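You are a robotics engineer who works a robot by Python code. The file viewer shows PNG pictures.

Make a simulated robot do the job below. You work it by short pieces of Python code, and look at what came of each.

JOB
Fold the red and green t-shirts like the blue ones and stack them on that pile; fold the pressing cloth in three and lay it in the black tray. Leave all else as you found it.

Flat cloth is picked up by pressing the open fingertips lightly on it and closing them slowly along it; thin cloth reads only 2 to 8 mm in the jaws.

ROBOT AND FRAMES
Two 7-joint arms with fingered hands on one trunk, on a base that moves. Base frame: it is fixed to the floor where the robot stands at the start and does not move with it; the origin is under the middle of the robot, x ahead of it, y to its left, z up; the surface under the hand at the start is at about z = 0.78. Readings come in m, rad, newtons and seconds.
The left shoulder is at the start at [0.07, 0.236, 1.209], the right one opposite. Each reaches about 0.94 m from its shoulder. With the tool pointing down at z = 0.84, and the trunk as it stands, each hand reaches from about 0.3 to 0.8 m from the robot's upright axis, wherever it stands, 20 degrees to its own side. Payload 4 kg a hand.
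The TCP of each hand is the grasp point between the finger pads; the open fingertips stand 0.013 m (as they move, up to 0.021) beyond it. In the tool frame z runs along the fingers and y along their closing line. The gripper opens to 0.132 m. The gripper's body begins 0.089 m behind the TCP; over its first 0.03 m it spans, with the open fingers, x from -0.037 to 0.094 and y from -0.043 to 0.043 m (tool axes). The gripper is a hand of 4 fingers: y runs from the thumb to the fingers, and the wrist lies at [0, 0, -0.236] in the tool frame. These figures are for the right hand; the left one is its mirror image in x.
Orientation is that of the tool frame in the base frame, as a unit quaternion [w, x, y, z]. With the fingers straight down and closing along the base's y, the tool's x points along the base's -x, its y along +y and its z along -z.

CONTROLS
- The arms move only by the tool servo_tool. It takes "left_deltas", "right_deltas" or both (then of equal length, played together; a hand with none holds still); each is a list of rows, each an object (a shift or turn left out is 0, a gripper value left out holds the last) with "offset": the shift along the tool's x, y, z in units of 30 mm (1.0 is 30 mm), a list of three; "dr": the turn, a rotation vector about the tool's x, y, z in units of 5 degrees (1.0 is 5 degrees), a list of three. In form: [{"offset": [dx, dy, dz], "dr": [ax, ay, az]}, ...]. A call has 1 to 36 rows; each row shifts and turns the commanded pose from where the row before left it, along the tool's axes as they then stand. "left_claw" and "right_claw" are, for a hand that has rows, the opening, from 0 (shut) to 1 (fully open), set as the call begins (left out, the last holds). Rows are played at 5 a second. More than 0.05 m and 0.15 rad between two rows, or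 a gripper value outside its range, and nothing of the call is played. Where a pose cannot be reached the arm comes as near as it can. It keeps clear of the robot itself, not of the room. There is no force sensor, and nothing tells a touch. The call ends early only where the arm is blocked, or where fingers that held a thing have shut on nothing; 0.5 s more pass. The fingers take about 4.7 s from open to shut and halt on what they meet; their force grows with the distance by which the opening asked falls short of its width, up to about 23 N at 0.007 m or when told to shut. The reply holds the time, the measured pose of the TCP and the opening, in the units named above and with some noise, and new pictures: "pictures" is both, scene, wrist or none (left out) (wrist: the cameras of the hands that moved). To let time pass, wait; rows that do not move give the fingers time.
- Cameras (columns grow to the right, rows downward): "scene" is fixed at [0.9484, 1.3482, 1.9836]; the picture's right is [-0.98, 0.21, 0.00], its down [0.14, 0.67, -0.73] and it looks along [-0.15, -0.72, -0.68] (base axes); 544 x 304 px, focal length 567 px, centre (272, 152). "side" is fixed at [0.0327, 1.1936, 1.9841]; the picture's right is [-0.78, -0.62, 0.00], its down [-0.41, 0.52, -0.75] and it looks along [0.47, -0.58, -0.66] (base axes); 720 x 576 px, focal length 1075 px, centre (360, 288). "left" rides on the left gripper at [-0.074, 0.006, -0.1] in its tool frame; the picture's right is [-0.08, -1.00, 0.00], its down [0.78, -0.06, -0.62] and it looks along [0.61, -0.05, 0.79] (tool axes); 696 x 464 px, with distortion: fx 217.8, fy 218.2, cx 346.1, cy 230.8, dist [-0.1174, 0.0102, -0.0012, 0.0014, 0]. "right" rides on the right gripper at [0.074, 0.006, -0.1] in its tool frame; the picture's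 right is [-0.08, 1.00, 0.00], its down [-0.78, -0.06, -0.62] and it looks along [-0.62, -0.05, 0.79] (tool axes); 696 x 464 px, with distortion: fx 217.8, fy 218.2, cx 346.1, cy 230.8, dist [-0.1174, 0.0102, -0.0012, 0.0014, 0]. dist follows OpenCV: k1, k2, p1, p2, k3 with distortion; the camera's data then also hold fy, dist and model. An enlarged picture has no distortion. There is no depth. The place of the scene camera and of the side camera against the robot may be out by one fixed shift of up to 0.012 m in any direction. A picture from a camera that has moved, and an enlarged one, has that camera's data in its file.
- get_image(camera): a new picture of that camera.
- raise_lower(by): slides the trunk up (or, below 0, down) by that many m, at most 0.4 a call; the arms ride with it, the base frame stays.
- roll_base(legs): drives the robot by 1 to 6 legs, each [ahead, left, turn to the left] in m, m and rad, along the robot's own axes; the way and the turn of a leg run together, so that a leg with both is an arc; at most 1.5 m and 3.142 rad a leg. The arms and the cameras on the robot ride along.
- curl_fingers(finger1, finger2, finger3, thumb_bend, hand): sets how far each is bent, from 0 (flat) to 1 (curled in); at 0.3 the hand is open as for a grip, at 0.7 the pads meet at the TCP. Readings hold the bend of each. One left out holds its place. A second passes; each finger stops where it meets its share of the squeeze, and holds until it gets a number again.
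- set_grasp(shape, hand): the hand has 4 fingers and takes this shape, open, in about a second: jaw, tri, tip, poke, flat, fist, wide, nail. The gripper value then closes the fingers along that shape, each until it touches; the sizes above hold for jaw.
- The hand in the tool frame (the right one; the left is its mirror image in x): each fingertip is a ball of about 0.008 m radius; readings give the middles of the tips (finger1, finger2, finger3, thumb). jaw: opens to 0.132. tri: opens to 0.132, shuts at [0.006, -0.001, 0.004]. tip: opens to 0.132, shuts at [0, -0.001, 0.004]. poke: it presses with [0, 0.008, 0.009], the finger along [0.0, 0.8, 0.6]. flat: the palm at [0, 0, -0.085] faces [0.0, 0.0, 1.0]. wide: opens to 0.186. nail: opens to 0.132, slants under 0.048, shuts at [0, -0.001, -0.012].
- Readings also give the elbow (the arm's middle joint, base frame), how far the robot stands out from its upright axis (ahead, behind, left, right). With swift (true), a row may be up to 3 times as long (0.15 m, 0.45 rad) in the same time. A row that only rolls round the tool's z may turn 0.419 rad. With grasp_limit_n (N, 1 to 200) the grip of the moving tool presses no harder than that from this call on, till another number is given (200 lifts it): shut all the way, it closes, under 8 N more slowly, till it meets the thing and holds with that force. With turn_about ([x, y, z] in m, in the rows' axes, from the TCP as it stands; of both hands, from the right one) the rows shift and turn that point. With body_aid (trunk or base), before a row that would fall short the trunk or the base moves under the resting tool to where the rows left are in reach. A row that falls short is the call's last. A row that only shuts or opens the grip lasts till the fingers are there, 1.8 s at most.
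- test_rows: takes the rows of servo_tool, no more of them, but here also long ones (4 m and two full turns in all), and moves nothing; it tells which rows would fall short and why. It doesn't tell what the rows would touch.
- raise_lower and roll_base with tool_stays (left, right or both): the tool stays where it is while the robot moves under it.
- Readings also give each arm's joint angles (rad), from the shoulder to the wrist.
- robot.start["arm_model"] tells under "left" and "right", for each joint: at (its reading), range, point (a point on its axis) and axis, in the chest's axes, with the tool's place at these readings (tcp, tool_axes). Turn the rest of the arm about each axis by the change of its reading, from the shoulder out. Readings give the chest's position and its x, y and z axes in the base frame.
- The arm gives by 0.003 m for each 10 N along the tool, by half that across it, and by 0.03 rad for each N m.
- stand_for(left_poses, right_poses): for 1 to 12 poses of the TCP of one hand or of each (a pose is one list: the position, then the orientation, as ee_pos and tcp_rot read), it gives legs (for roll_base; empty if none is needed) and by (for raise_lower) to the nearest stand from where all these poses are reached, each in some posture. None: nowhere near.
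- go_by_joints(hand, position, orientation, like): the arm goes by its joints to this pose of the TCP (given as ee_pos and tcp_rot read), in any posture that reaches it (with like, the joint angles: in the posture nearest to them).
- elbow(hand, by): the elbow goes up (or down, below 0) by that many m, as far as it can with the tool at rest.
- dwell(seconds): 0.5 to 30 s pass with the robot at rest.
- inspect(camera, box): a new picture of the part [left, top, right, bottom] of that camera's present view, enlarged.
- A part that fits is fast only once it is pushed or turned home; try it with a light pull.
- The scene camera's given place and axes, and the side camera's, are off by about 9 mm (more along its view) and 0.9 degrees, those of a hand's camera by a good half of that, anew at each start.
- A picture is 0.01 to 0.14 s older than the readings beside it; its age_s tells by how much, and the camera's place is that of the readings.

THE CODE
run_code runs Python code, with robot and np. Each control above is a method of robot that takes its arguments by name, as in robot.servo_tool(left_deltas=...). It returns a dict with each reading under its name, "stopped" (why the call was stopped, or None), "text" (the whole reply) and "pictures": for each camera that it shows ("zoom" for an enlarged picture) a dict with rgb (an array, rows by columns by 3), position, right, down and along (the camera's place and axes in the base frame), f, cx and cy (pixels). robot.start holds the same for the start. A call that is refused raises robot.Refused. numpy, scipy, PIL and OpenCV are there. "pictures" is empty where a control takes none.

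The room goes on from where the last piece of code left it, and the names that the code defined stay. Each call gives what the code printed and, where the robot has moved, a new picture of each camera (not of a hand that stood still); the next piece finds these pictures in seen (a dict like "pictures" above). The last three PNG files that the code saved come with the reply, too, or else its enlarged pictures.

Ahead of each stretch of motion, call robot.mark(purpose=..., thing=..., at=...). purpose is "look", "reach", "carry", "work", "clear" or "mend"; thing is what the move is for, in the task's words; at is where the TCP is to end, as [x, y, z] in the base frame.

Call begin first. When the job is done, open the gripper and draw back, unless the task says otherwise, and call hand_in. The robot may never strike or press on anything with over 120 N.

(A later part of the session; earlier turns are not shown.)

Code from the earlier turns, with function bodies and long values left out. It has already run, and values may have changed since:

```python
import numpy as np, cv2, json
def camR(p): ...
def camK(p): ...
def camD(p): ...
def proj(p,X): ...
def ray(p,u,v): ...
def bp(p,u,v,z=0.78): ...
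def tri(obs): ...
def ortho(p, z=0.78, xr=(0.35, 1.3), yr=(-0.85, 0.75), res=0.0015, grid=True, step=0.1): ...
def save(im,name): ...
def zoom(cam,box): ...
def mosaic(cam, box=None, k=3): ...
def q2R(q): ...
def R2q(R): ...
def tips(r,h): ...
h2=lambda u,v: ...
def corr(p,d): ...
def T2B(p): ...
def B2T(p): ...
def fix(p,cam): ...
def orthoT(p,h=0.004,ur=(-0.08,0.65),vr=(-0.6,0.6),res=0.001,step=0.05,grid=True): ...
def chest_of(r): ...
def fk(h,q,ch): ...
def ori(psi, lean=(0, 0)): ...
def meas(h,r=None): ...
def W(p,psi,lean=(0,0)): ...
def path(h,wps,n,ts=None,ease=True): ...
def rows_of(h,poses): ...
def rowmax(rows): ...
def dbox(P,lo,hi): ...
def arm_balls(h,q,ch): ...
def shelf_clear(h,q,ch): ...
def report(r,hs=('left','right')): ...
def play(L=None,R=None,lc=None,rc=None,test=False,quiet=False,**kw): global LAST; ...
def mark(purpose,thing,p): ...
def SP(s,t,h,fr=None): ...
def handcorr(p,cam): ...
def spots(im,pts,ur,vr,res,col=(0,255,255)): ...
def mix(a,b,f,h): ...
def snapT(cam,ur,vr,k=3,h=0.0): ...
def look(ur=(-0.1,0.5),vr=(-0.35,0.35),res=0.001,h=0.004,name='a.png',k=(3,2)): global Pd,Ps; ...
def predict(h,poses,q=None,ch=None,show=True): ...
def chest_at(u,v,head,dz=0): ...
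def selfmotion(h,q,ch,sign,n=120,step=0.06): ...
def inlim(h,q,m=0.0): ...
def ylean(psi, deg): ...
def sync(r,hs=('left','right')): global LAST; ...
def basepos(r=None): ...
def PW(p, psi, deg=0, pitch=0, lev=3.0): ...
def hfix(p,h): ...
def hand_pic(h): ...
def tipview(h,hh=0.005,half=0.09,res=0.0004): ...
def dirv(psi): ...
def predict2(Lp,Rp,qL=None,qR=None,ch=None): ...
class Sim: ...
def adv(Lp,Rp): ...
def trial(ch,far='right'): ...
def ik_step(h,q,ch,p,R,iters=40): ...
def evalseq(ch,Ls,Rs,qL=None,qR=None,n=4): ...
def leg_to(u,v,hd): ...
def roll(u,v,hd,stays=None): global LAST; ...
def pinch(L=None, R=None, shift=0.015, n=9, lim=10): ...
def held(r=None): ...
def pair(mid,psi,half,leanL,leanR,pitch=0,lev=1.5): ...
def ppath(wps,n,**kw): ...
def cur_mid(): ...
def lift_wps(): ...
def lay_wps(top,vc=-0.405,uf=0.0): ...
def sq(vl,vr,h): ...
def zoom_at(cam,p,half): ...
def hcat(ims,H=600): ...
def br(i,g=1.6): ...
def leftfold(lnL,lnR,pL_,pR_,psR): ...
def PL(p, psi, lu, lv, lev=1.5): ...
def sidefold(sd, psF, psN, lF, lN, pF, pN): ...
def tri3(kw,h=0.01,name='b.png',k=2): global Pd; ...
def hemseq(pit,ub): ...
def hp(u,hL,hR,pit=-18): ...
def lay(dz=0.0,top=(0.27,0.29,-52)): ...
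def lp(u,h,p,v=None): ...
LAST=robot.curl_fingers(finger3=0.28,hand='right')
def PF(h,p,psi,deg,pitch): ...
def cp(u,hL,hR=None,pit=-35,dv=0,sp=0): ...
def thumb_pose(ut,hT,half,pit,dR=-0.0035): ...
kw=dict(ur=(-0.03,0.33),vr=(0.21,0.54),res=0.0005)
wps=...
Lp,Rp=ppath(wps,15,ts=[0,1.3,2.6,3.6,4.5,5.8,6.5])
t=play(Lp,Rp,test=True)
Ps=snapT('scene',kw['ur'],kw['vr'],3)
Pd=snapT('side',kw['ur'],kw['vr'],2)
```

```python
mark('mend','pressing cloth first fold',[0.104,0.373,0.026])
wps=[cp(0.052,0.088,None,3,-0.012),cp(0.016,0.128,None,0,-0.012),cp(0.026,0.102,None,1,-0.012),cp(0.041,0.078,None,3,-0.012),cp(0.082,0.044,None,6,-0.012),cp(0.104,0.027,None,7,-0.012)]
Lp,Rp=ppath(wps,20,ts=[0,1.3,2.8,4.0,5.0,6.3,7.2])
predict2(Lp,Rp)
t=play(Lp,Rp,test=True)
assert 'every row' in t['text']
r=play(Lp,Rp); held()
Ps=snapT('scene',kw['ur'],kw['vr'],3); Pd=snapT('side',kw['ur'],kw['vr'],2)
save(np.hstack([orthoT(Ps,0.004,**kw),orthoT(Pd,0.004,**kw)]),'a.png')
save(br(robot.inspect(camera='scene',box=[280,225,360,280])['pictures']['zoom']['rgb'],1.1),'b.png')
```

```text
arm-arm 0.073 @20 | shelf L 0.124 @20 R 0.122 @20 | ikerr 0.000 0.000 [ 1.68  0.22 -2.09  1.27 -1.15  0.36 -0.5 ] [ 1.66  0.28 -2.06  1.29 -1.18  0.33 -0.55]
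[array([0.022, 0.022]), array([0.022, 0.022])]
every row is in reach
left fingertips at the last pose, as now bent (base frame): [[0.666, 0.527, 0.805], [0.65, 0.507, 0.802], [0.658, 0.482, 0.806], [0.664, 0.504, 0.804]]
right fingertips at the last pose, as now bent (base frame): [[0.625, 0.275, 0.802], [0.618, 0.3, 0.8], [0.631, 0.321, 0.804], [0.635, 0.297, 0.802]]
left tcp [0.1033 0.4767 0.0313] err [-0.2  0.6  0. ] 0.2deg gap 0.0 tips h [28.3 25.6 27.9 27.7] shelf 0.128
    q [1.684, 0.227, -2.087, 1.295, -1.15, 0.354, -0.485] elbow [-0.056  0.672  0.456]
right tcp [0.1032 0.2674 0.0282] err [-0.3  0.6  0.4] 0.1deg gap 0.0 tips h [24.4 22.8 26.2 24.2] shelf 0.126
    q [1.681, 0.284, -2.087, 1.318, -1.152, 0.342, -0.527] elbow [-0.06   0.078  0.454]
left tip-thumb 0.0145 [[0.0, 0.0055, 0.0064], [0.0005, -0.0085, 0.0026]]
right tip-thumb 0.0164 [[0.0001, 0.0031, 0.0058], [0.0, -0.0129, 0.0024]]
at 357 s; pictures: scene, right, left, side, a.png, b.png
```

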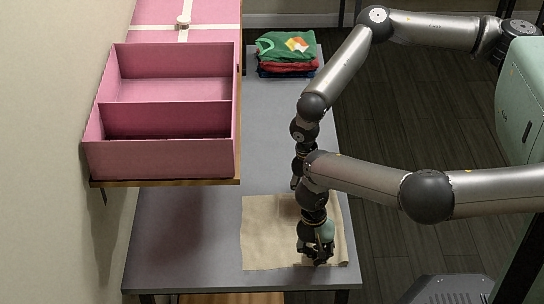

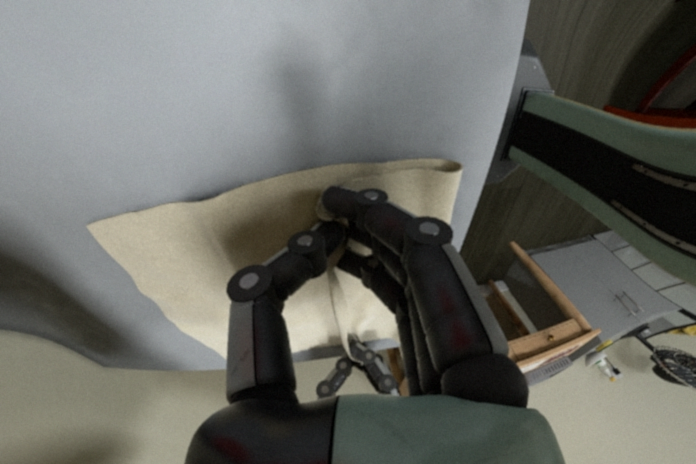

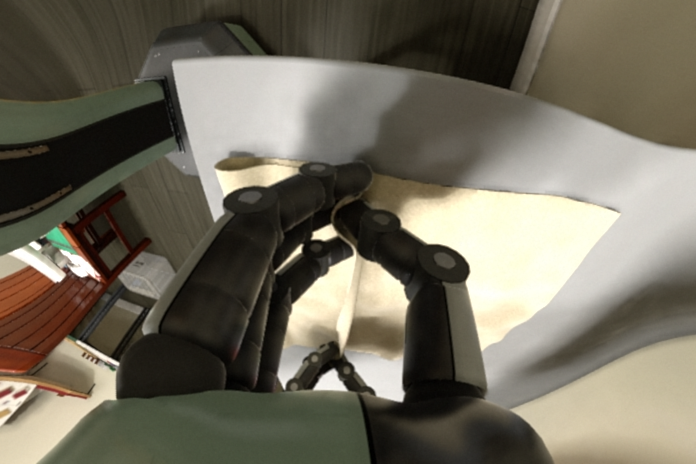

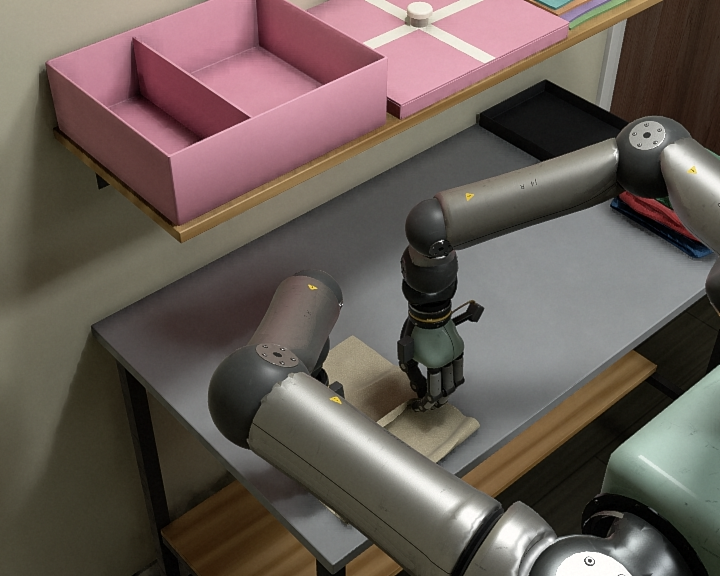

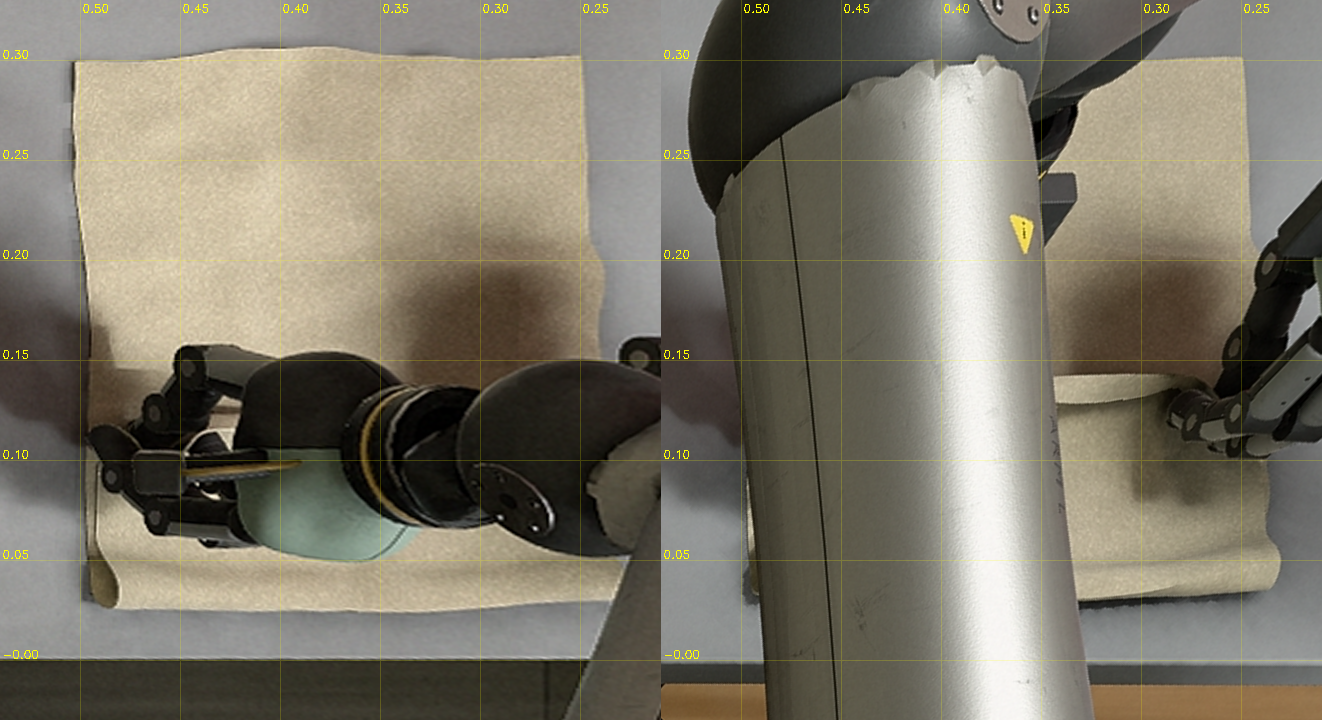

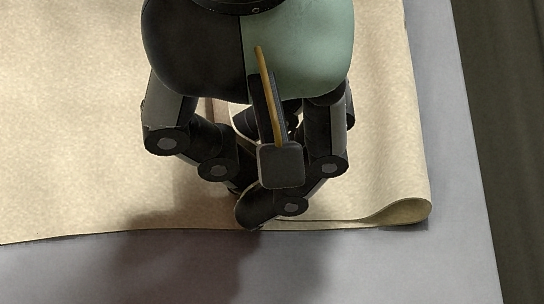

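```python
mark('clear','pressing cloth first fold',[0.13,0.373,0.06])
wps=[cp(0.120,0.029,None,7,-0.012),cp(0.148,0.036,None,5,-0.012),cp(0.150,0.058,None,0,-0.012),cp(0.105,0.078,None,-12,-0.012)]
Lp,Rp=ppath(wps,14,ts=[0,4,8,10.5,14],ease=False)
predict2(Lp,Rp)
t=play(Lp,Rp,test=True)
assert 'every row' in t['text']
r=play(Lp,Rp,lc=0.045,rc=0.045,quiet=True)
mark('reach','pressing cloth creased edge',[0.03,0.37,0.05])
Lp,Rp=ppath([cp(0.035,0.055,None,-33,-0.014)],6)
r=play(Lp,Rp)
Ps=snapT('scene',kw['ur'],kw['vr'],3); Pd=snapT('side',kw['ur'],kw['vr'],2)
save(np.hstack([orthoT(Ps,0.003,**kw),orthoT(Pd,0.003,**kw)]),'a.png')
save(br(robot.inspect(camera='scene',box=[260,185,370,280])['pictures']['zoom']['rgb'],1.1),'b.png')
save(np.hstack([br(tipview('left',0.005),1.0),br(tipview('right',0.005),1.2)]),'c.png')
```

```text
arm-arm 0.073 @14 | shelf L 0.095 @8 R 0.093 @8 | ikerr 0.000 0.000 [ 1.8   0.39 -2.03  1.72 -1.08 -0.04 -0.25] [ 1.8   0.45 -2.04  1.74 -1.08 -0.05 -0.3 ]
[array([0.02, 0.06]), array([0.02, 0.06])]
every row is in reach
left fingertips at the last pose, as now bent (base frame): [[0.666, 0.527, 0.858], [0.652, 0.506, 0.851], [0.658, 0.482, 0.858], [0.665, 0.504, 0.858]]
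right fingertips at the last pose, as now bent (base frame): [[0.625, 0.275, 0.855], [0.62, 0.3, 0.85], [0.632, 0.321, 0.857], [0.635, 0.297, 0.857]]
left tcp [0.0321 0.4751 0.0574] err [ 0.2  1.  -0.6] 0.2deg gap 0.0448 tips h [35.7 35.3 37.8 72.6] shelf 0.324
    q [1.768, 0.349, -2.154, 2.166, -1.117, -0.695, 0.201] elbow [-0.068  0.714  0.479]
right tcp [0.0318 0.2649 0.0548] err [-0.1  0.   0.3] 0.2deg gap 0.045 tips h [33.1 33.7 34.  68.4] shelf 0.316
    q [1.752, 0.471, -2.162, 2.203, -1.072, -0.737, 0.082] elbow [-0.083  0.015  0.472]
at 362 s; pictures: scene, right, left, side, a.png, b.png, c.png
```

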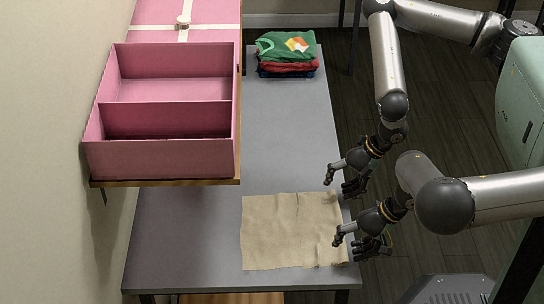

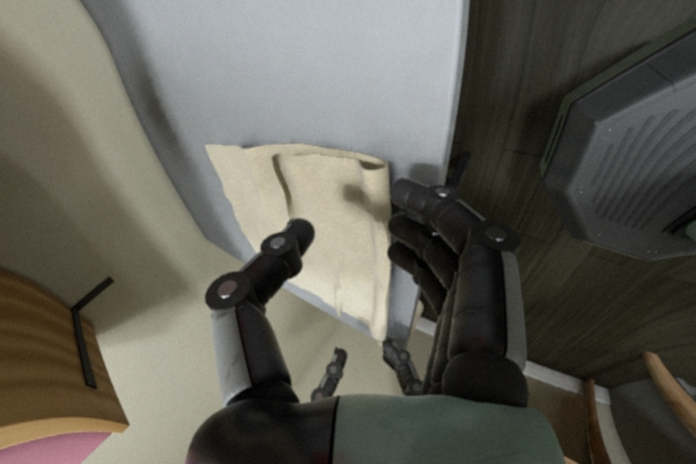

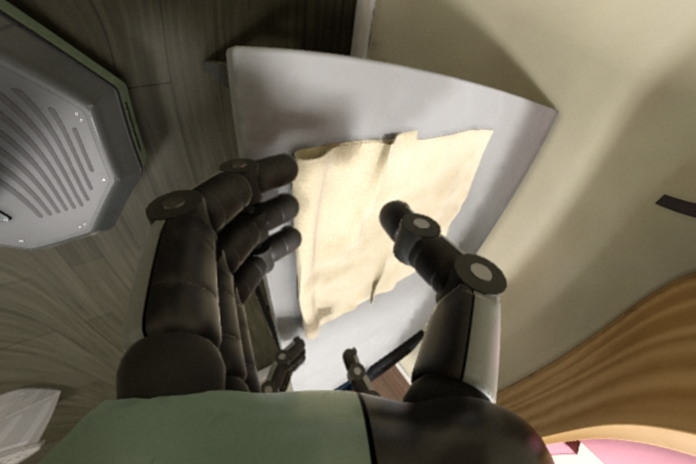

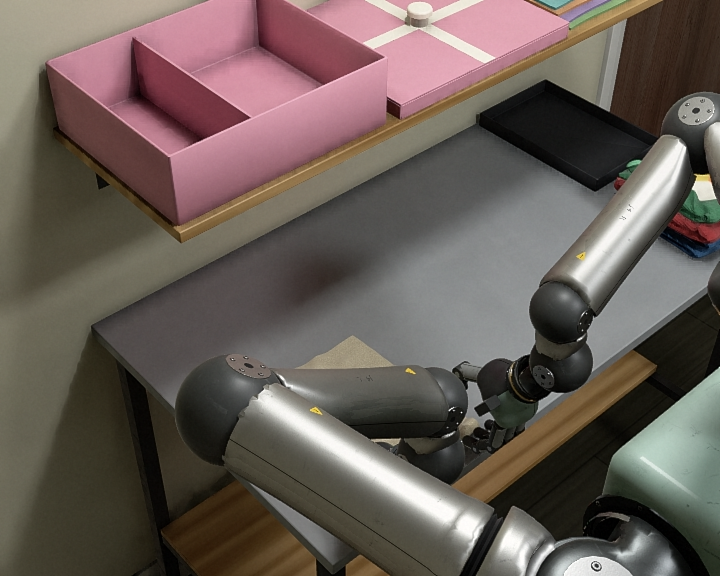

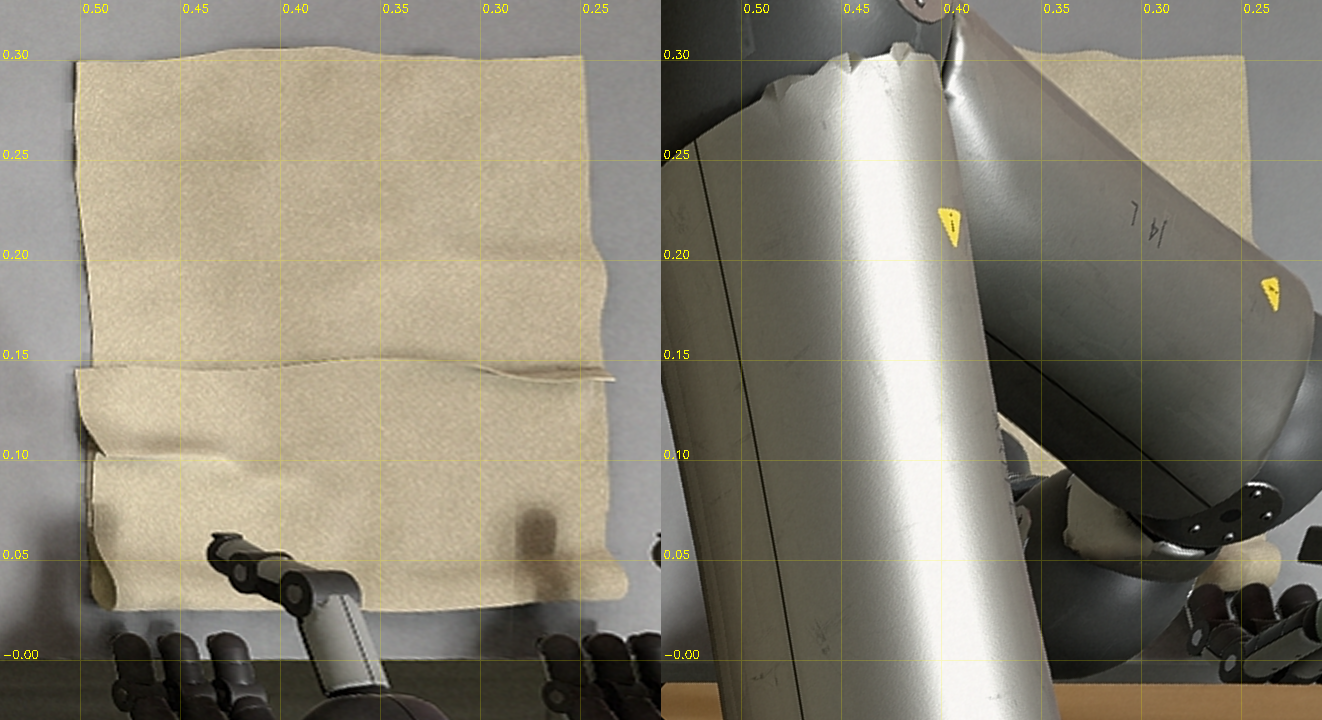

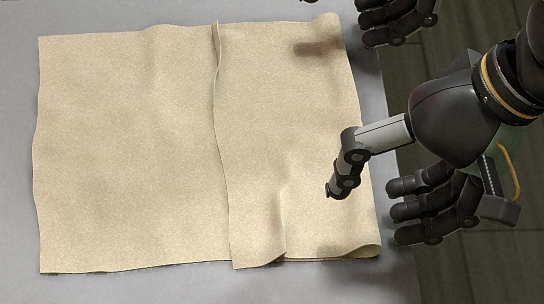

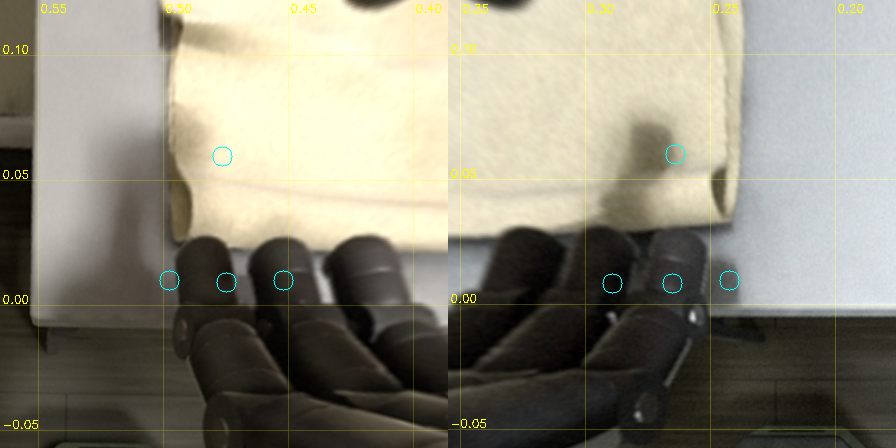

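```python
DV=-0.0135
def tp(ut,hT,gap,pit,dv=None,dR=-0.004):
    a=np.radians(-pit); half=(gap+0.017)/2; u=ut-half*np.cos(a); h=hT-half*np.sin(a)
    return cp(u,h,h+dR,pit,DV if dv is None else dv)
mark('reach','pressing cloth creased edge',[0.02,0.37,0.0])
Lp,Rp=ppath([tp(0.056,0.05,0.068,-31),tp(0.056,0.0115,0.07,-30)],7,ts=[0,1,2])
t=play(Lp,Rp,test=True)
assert 'every row' in t['text']
r=play(Lp,Rp,lc=0.07,rc=0.07)
print(B2T(tips(LAST,'left')).round(4)[[1,3]],B2T(tips(LAST,'right')).round(4)[[1,3]])
mark('work','pressing cloth second fold',[-0.02,0.37,0.0])
Lp,Rp=ppath([tp(0.052,0.0112,0.066,-30),tp(0.015,0.0112,0.036,-35),tp(-0.001,0.012,0.030,-38)],10,ts=[0,0.6,7,10],ease=False)
t=play(Lp,Rp,test=True)
assert 'every row' in t['text']
r=play(Lp,Rp,lc=0.030,rc=0.030)
print(B2T(tips(LAST,'left')).round(4)[[1,3]],B2T(tips(LAST,'right')).round(4)[[1,3]])
save(hcat([br(robot.inspect(camera='left',box=[250,120,450,300])['pictures']['zoom']['rgb'],1.0),br(robot.inspect(camera='right',box=[260,140,460,320])['pictures']['zoom']['rgb'],1.2)]),'a.png')
```

```text
[array([0.015, 0.014]), array([0.015, 0.014])]
every row is in reach
left fingertips at the last pose, as now bent (base frame): [[0.549, 0.544, 0.75], [0.545, 0.522, 0.749], [0.542, 0.499, 0.751], [0.598, 0.514, 0.783]]
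right fingertips at the last pose, as now bent (base frame): [[0.508, 0.293, 0.747], [0.512, 0.316, 0.747], [0.515, 0.339, 0.748], [0.564, 0.307, 0.779]]
left tcp [ 0.0149  0.4751 -0.006 ] err [-0.4  0.5  1.1] 0.7deg gap 0.0702 tips h [-32.2 -32.6 -30.9  14.9] shelf 0.322
    q [1.628, 0.344, -2.21, 2.084, -1.004, -0.777, 0.101] elbow [-0.064  0.714  0.432]
right tcp [ 0.0146  0.2655 -0.009 ] err [-0.8  0.1  2.1] 0.4deg gap 0.0706 tips h [-35.6 -34.8 -34.2  12.1] shelf 0.307
    q [1.623, 0.45, -2.225, 2.114, -0.941, -0.799, -0.023] elbow [-0.077  0.02   0.428]
[[-0.0206  0.4737 -0.0326]
 [ 0.0557  0.4758  0.0149]] [[-0.0197  0.2667 -0.0348]
 [ 0.0563  0.2647  0.0121]]
[array([0.005, 0.017]), array([0.005, 0.017])]
every row is in reach
left fingertips at the last pose, as now bent (base frame): [[0.504, 0.551, 0.746], [0.5, 0.529, 0.747], [0.497, 0.506, 0.748], [0.569, 0.52, 0.803]]
right fingertips at the last pose, as now bent (base frame): [[0.463, 0.301, 0.743], [0.467, 0.323, 0.744], [0.471, 0.346, 0.744], [0.535, 0.311, 0.8]]
left tcp [-0.0237  0.4754  0.0006] err [-0.8  0.9  0.4] 0.1deg gap 0.0308 tips h [-19.  -16.7 -16.3  14. ] shelf 0.306
    q [1.567, 0.202, -2.251, 2.194, -1.297, -1.009, 0.527] elbow [-0.055  0.666  0.412]
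right tcp [-0.0238  0.2647 -0.002 ] err [-0.9 -0.7  1.8] 0.4deg gap 0.0302 tips h [-20.8 -19.  -19.5  11. ] shelf 0.302
    q [1.501, 0.391, -2.194, 2.227, -1.239, -1.093, 0.304] elbow [-0.072  0.04   0.391]
[[-0.0375  0.4746 -0.0167]
 [-0.0008  0.476   0.014 ]] [[-0.0378  0.2645 -0.019 ]
 [-0.0003  0.2642  0.011 ]]
at 367 s; pictures: scene, right, left, side, a.png
```

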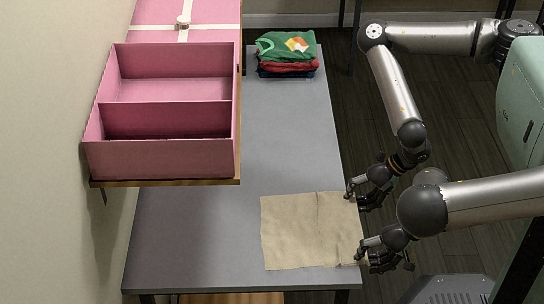

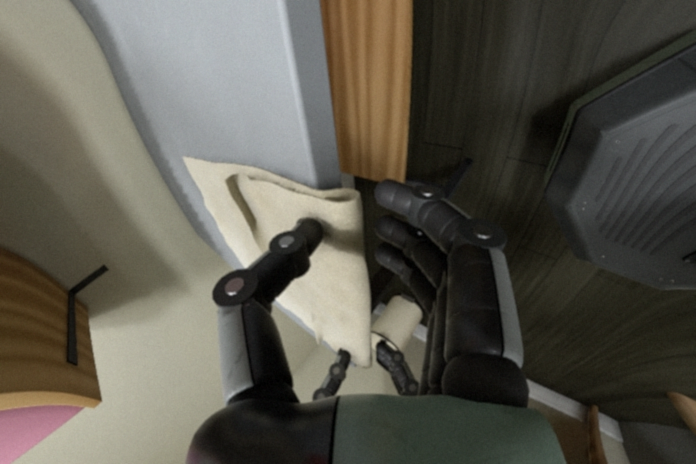

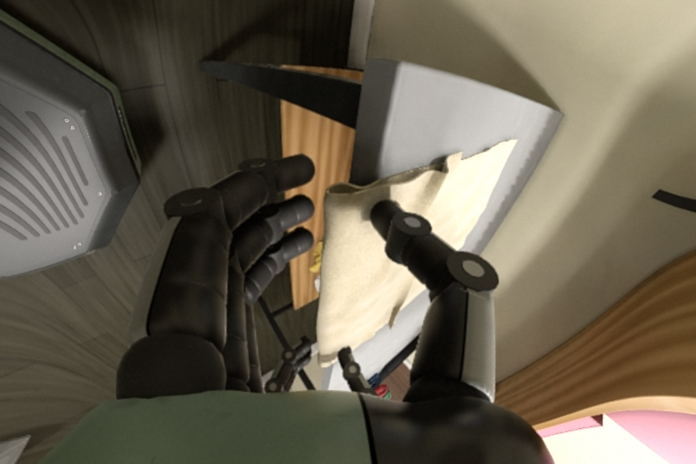

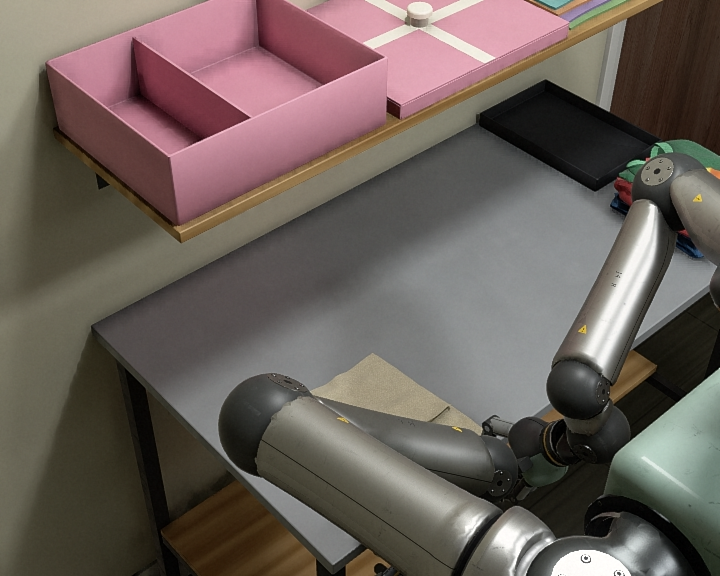

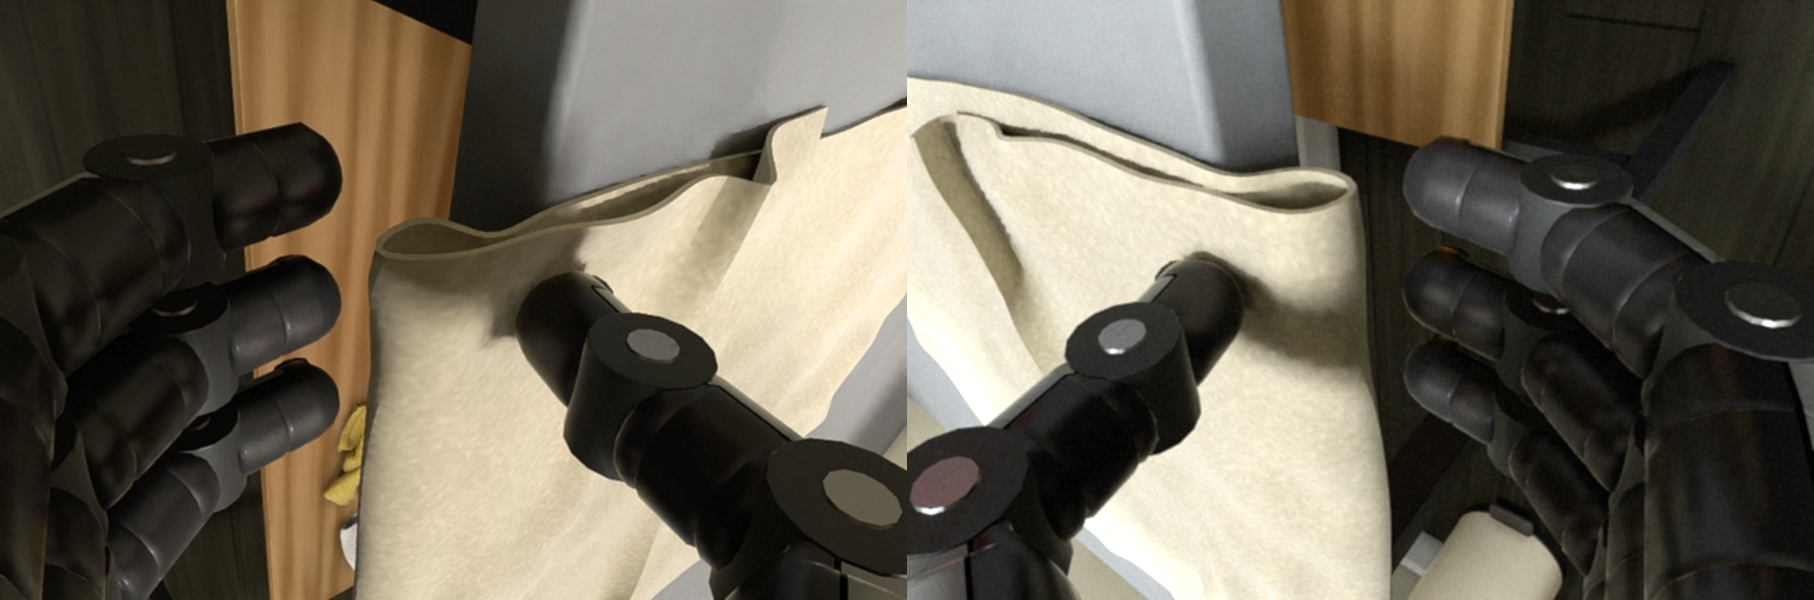

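```python
mark('work','pressing cloth second fold',[-0.02,0.37,0.128])
Lp,Rp=ppath([tp(-0.002,0.0138,0.020,-41),tp(-0.005,0.015,0.002,-40),tp(-0.007,0.0168,0.002,-38)],8,ts=[0,2,5.5,8],ease=False)
t=play(Lp,Rp,test=True)
assert 'every row' in t['text']
r=play(Lp,Rp,lc=0,rc=0,grasp_limit_n=14); held()
Lp,Rp=ppath([cp(-0.024,0.035,None,-31,DV),cp(-0.028,0.085,None,-17,DV),cp(-0.018,0.128,None,-6,DV)],10)
t=play(Lp,Rp,test=True)
assert 'every row' in t['text']
r=play(Lp,Rp); held()
kw=dict(ur=(-0.06,0.25),vr=(0.2,0.54),res=0.0005)
Ps=snapT('scene',kw['ur'],kw['vr'],3); Pd=snapT('side',kw['ur'],kw['vr'],2)
save(np.hstack([orthoT(Ps,0.002,**kw),orthoT(Pd,0.002,**kw)]),'a.png')
save(br(robot.inspect(camera='scene',box=[285,170,395,280])['pictures']['zoom']['rgb'],1.1),'b.png')
```

```text
[array([0.003, 0.026]), array([0.003, 0.026])]
every row is in reach
left fingertips at the last pose, as now bent (base frame): [[0.525, 0.548, 0.772], [0.522, 0.526, 0.772], [0.518, 0.503, 0.774], [0.559, 0.521, 0.804]]
right fingertips at the last pose, as now bent (base frame): [[0.484, 0.297, 0.769], [0.488, 0.32, 0.77], [0.491, 0.342, 0.77], [0.525, 0.313, 0.8]]
left tcp [-0.0179  0.476   0.0131] err [-0.1  1.4 -0.5] 0.1deg gap 0.0078 tips h [13.4  9.4 14.6 24.1] shelf 0.301
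    q [1.649, 0.168, -2.286, 2.218, -1.26, -0.953, 0.56] elbow [-0.053  0.655  0.438]
right tcp [-0.0178  0.2647  0.0096] err [ 0.  -0.7 -0. ] 0.2deg gap 0.005 tips h [ 9.7  3.8 10.9 18.4] shelf 0.301
    q [1.527, 0.405, -2.166, 2.246, -1.264, -1.056, 0.311] elbow [-0.073  0.036  0.4  ]
left tip-thumb 0.0190 [[-0.0001, -0.0001, 0.0048], [0.0002, -0.0187, 0.0007]]
right tip-thumb 0.0192 [[-0.0004, 0.0034, 0.0047], [-0.0002, -0.0154, 0.0008]]
[array([0.016, 0.071]), array([0.016, 0.071])]
every row is in reach
left fingertips at the last pose, as now bent (base frame): [[0.543, 0.546, 0.907], [0.535, 0.524, 0.904], [0.534, 0.501, 0.908], [0.552, 0.521, 0.91]]
right fingertips at the last pose, as now bent (base frame): [[0.503, 0.293, 0.904], [0.498, 0.318, 0.901], [0.508, 0.339, 0.906], [0.515, 0.315, 0.907]]
left tcp [-0.0196  0.4758  0.1316] err [-0.2  1.2 -0.5] 0.3deg gap 0.0042 tips h [130.5 125.3 131.  132.2] shelf 0.291
    q [1.962, 0.461, -1.984, 2.126, -1.166, 0.068, 0.061] elbow [-0.095  0.749  0.543]
right tcp [-0.0199  0.2653  0.1289] err [-0.4 -0.   0.3] 0.4deg gap 0.0028 tips h [126.  122.6 128.6 129.1] shelf 0.293
    q [1.895, 0.572, -1.922, 2.157, -1.241, 0.021, -0.009] elbow [-0.106 -0.014  0.519]
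left tip-thumb 0.0197 [[-0.0006, 0.0023, 0.0061], [0.0003, -0.0167, 0.0011]]
right tip-thumb 0.0177 [[-0.0001, 0.0028, 0.006], [-0.0001, -0.0143, 0.0014]]
at 371 s; pictures: scene, right, left, side, a.png, b.png
```

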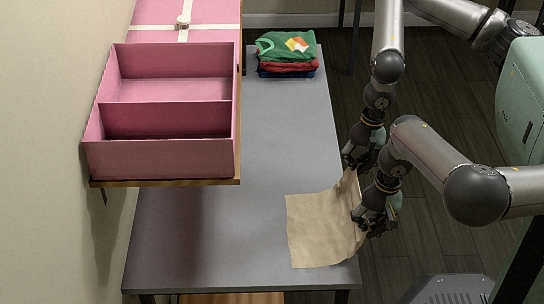

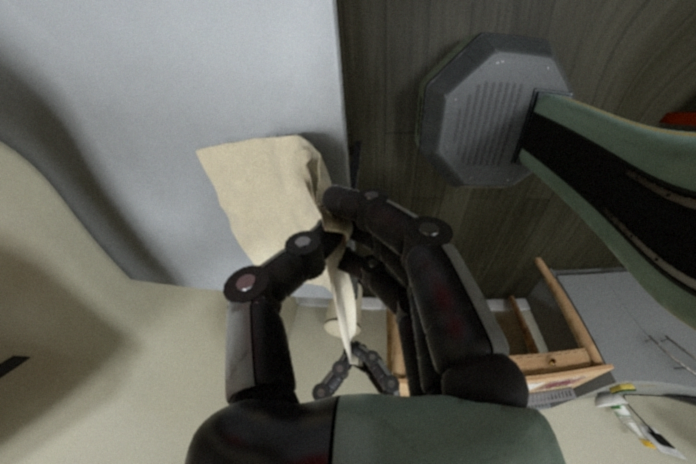

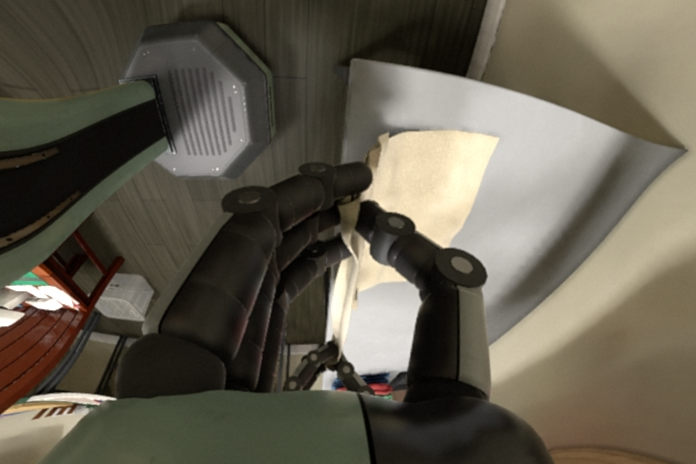

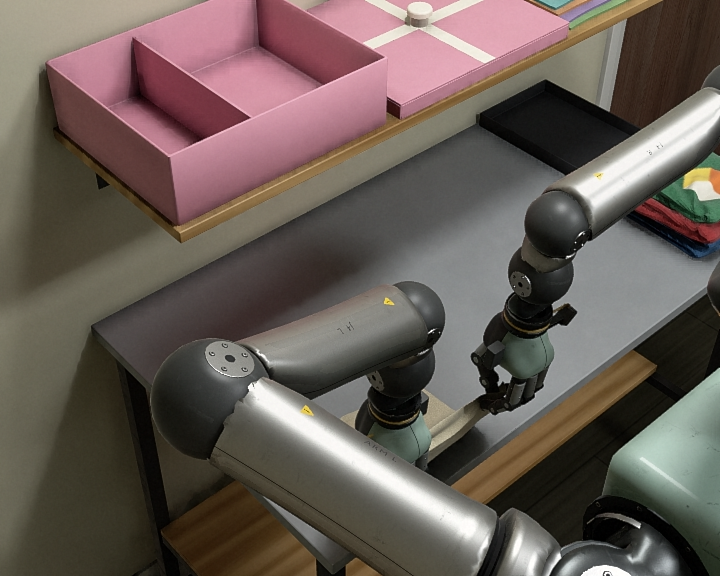

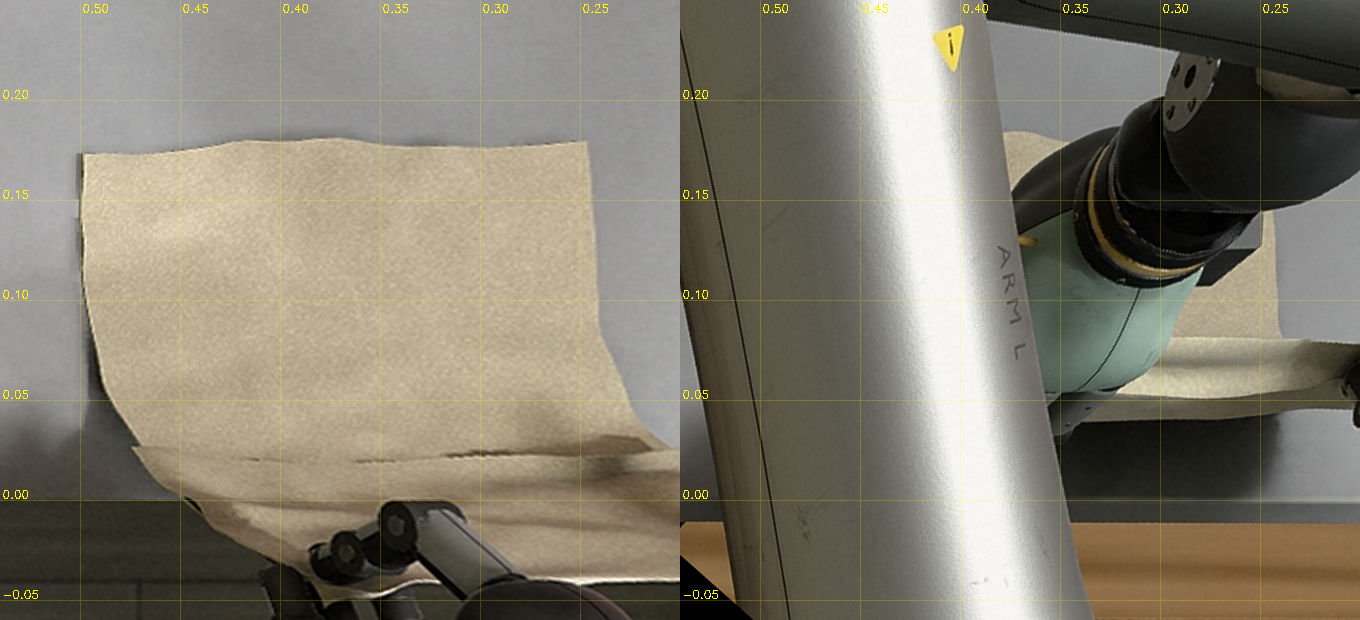

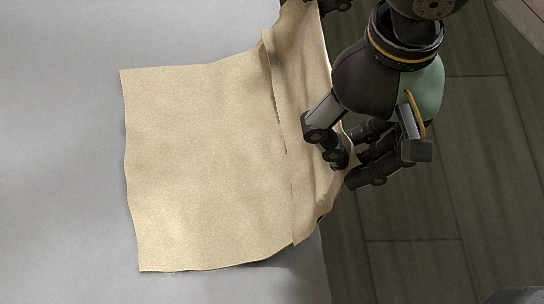

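```python
D2=-0.0115
mark('work','pressing cloth second fold',[0.114,0.372,0.028])
wps=[cp(0.028,0.124,None,-1,D2),cp(0.044,0.098,None,1,D2),cp(0.058,0.073,None,3,D2),cp(0.096,0.044,None,6,D2),cp(0.117,0.029,None,7,D2)]
Lp,Rp=ppath(wps,15,ts=[0,1.3,2.4,3.4,4.7,5.6])
predict2(Lp,Rp)
t=play(Lp,Rp,test=True)
assert 'every row' in t['text']
r=play(Lp,Rp); held()
kw=dict(ur=(-0.03,0.23),vr=(0.21,0.54),res=0.0005)
Ps=snapT('scene',kw['ur'],kw['vr'],3); Pd=snapT('side',kw['ur'],kw['vr'],2)
save(np.hstack([orthoT(Ps,0.004,**kw),orthoT(Pd,0.004,**kw)]),'a.png')
save(br(robot.inspect(camera='scene',box=[280,225,360,280])['pictures']['zoom']['rgb'],1.1),'b.png')
```

```text
arm-arm 0.073 @15 | shelf L 0.117 @15 R 0.112 @15 | ikerr 0.000 0.000 [ 1.71  0.17 -2.18  1.22 -1.09  0.45 -0.5 ] [ 1.67  0.24 -2.1   1.21 -1.17  0.38 -0.58]
[array([0.017, 0.029]), array([0.017, 0.029])]
every row is in reach
left fingertips at the last pose, as now bent (base frame): [[0.679, 0.526, 0.807], [0.666, 0.505, 0.804], [0.67, 0.481, 0.808], [0.684, 0.502, 0.807]]
right fingertips at the last pose, as now bent (base frame): [[0.638, 0.273, 0.804], [0.631, 0.298, 0.802], [0.644, 0.319, 0.805], [0.649, 0.295, 0.805]]
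left tcp [0.1163 0.4779 0.0324] err [-0.2  1.3 -0.9] 0.2deg gap 0.004 tips h [29.6 26.6 30.8 30.1] shelf 0.119
    q [1.707, 0.195, -2.143, 1.246, -1.11, 0.412, -0.492] elbow [-0.055  0.662  0.461]
right tcp [0.1164 0.2677 0.0296] err [-0.1  0.4 -0.2] 0.2deg gap 0.0028 tips h [25.  24.  27.9 26.5] shelf 0.115
    q [1.67, 0.26, -2.08, 1.248, -1.169, 0.358, -0.571] elbow [-0.059  0.087  0.45 ]
left tip-thumb 0.0182 [[-0.0006, 0.0023, 0.0061], [-0.0003, -0.015, 0.0005]]
right tip-thumb 0.0177 [[-0.0001, 0.0028, 0.006], [-0.0001, -0.0143, 0.0014]]
at 375 s; pictures: scene, right, left, side, a.png, b.png
```

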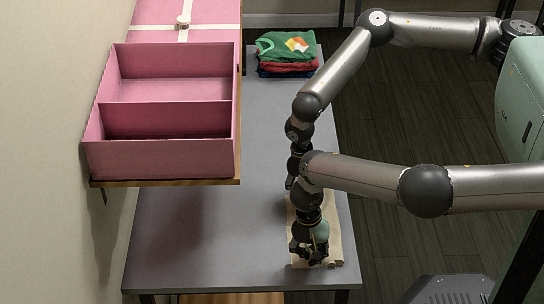

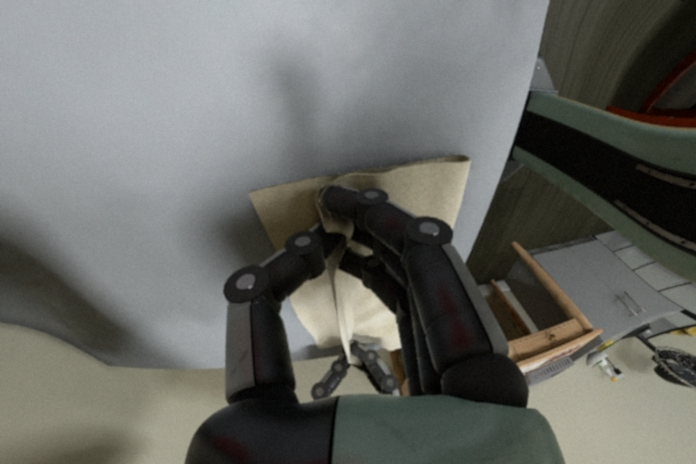

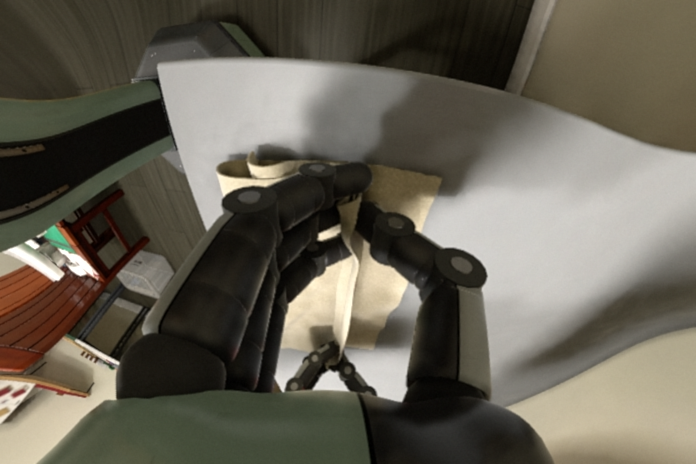

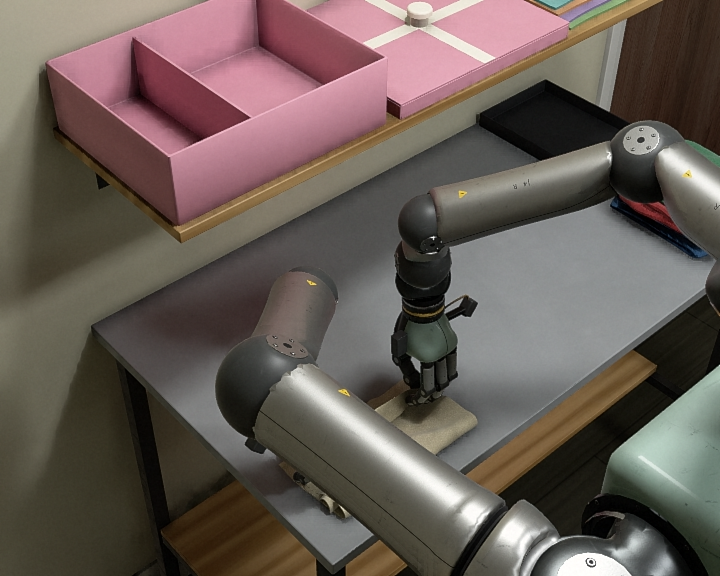

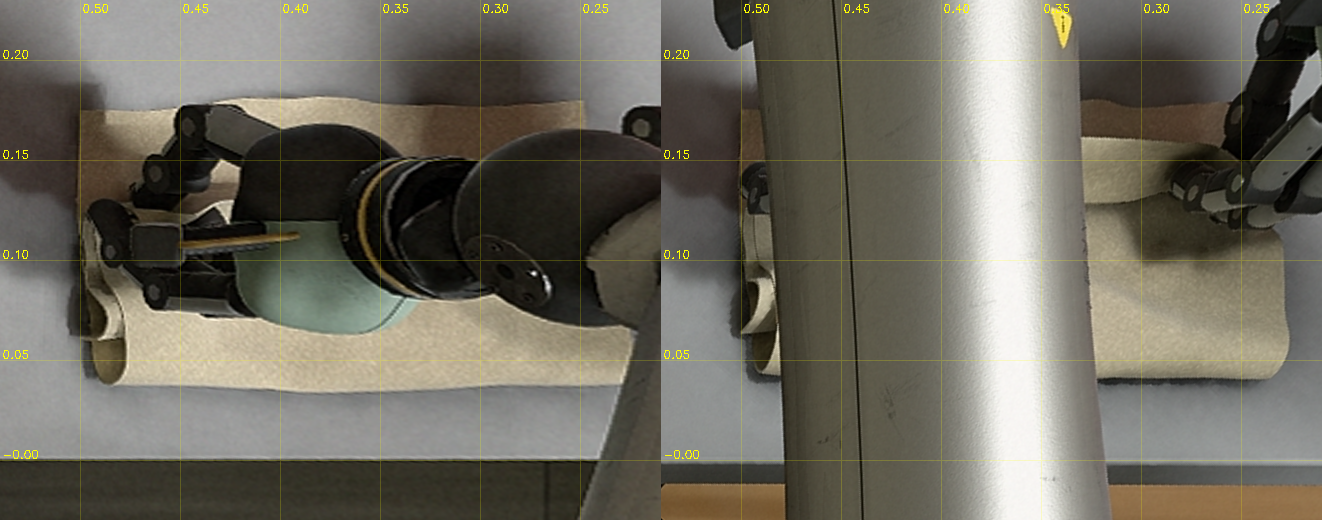

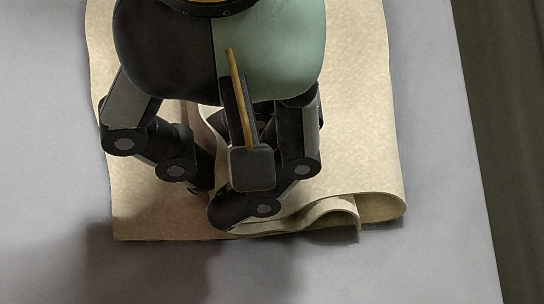

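```python
save(hcat([br(robot.inspect(camera='left',box=[200,125,460,235])['pictures']['zoom']['rgb'],1.1),br(robot.inspect(camera='right',box=[235,125,495,235])['pictures']['zoom']['rgb'],1.4)]),'a.png')
save(hcat([br(robot.inspect(camera='scene',box=[300,248,350,276])['pictures']['zoom']['rgb'],1.15),br(robot.inspect(camera='side',box=[275,450,365,530])['pictures']['zoom']['rgb'],1.5)]),'b.png')
save(br(robot.inspect(camera='side',box=[360,370,490,470])['pictures']['zoom']['rgb'],1.5),'c.png')
```

```text
at 375 s; pictures: a.png, b.png, c.png
```

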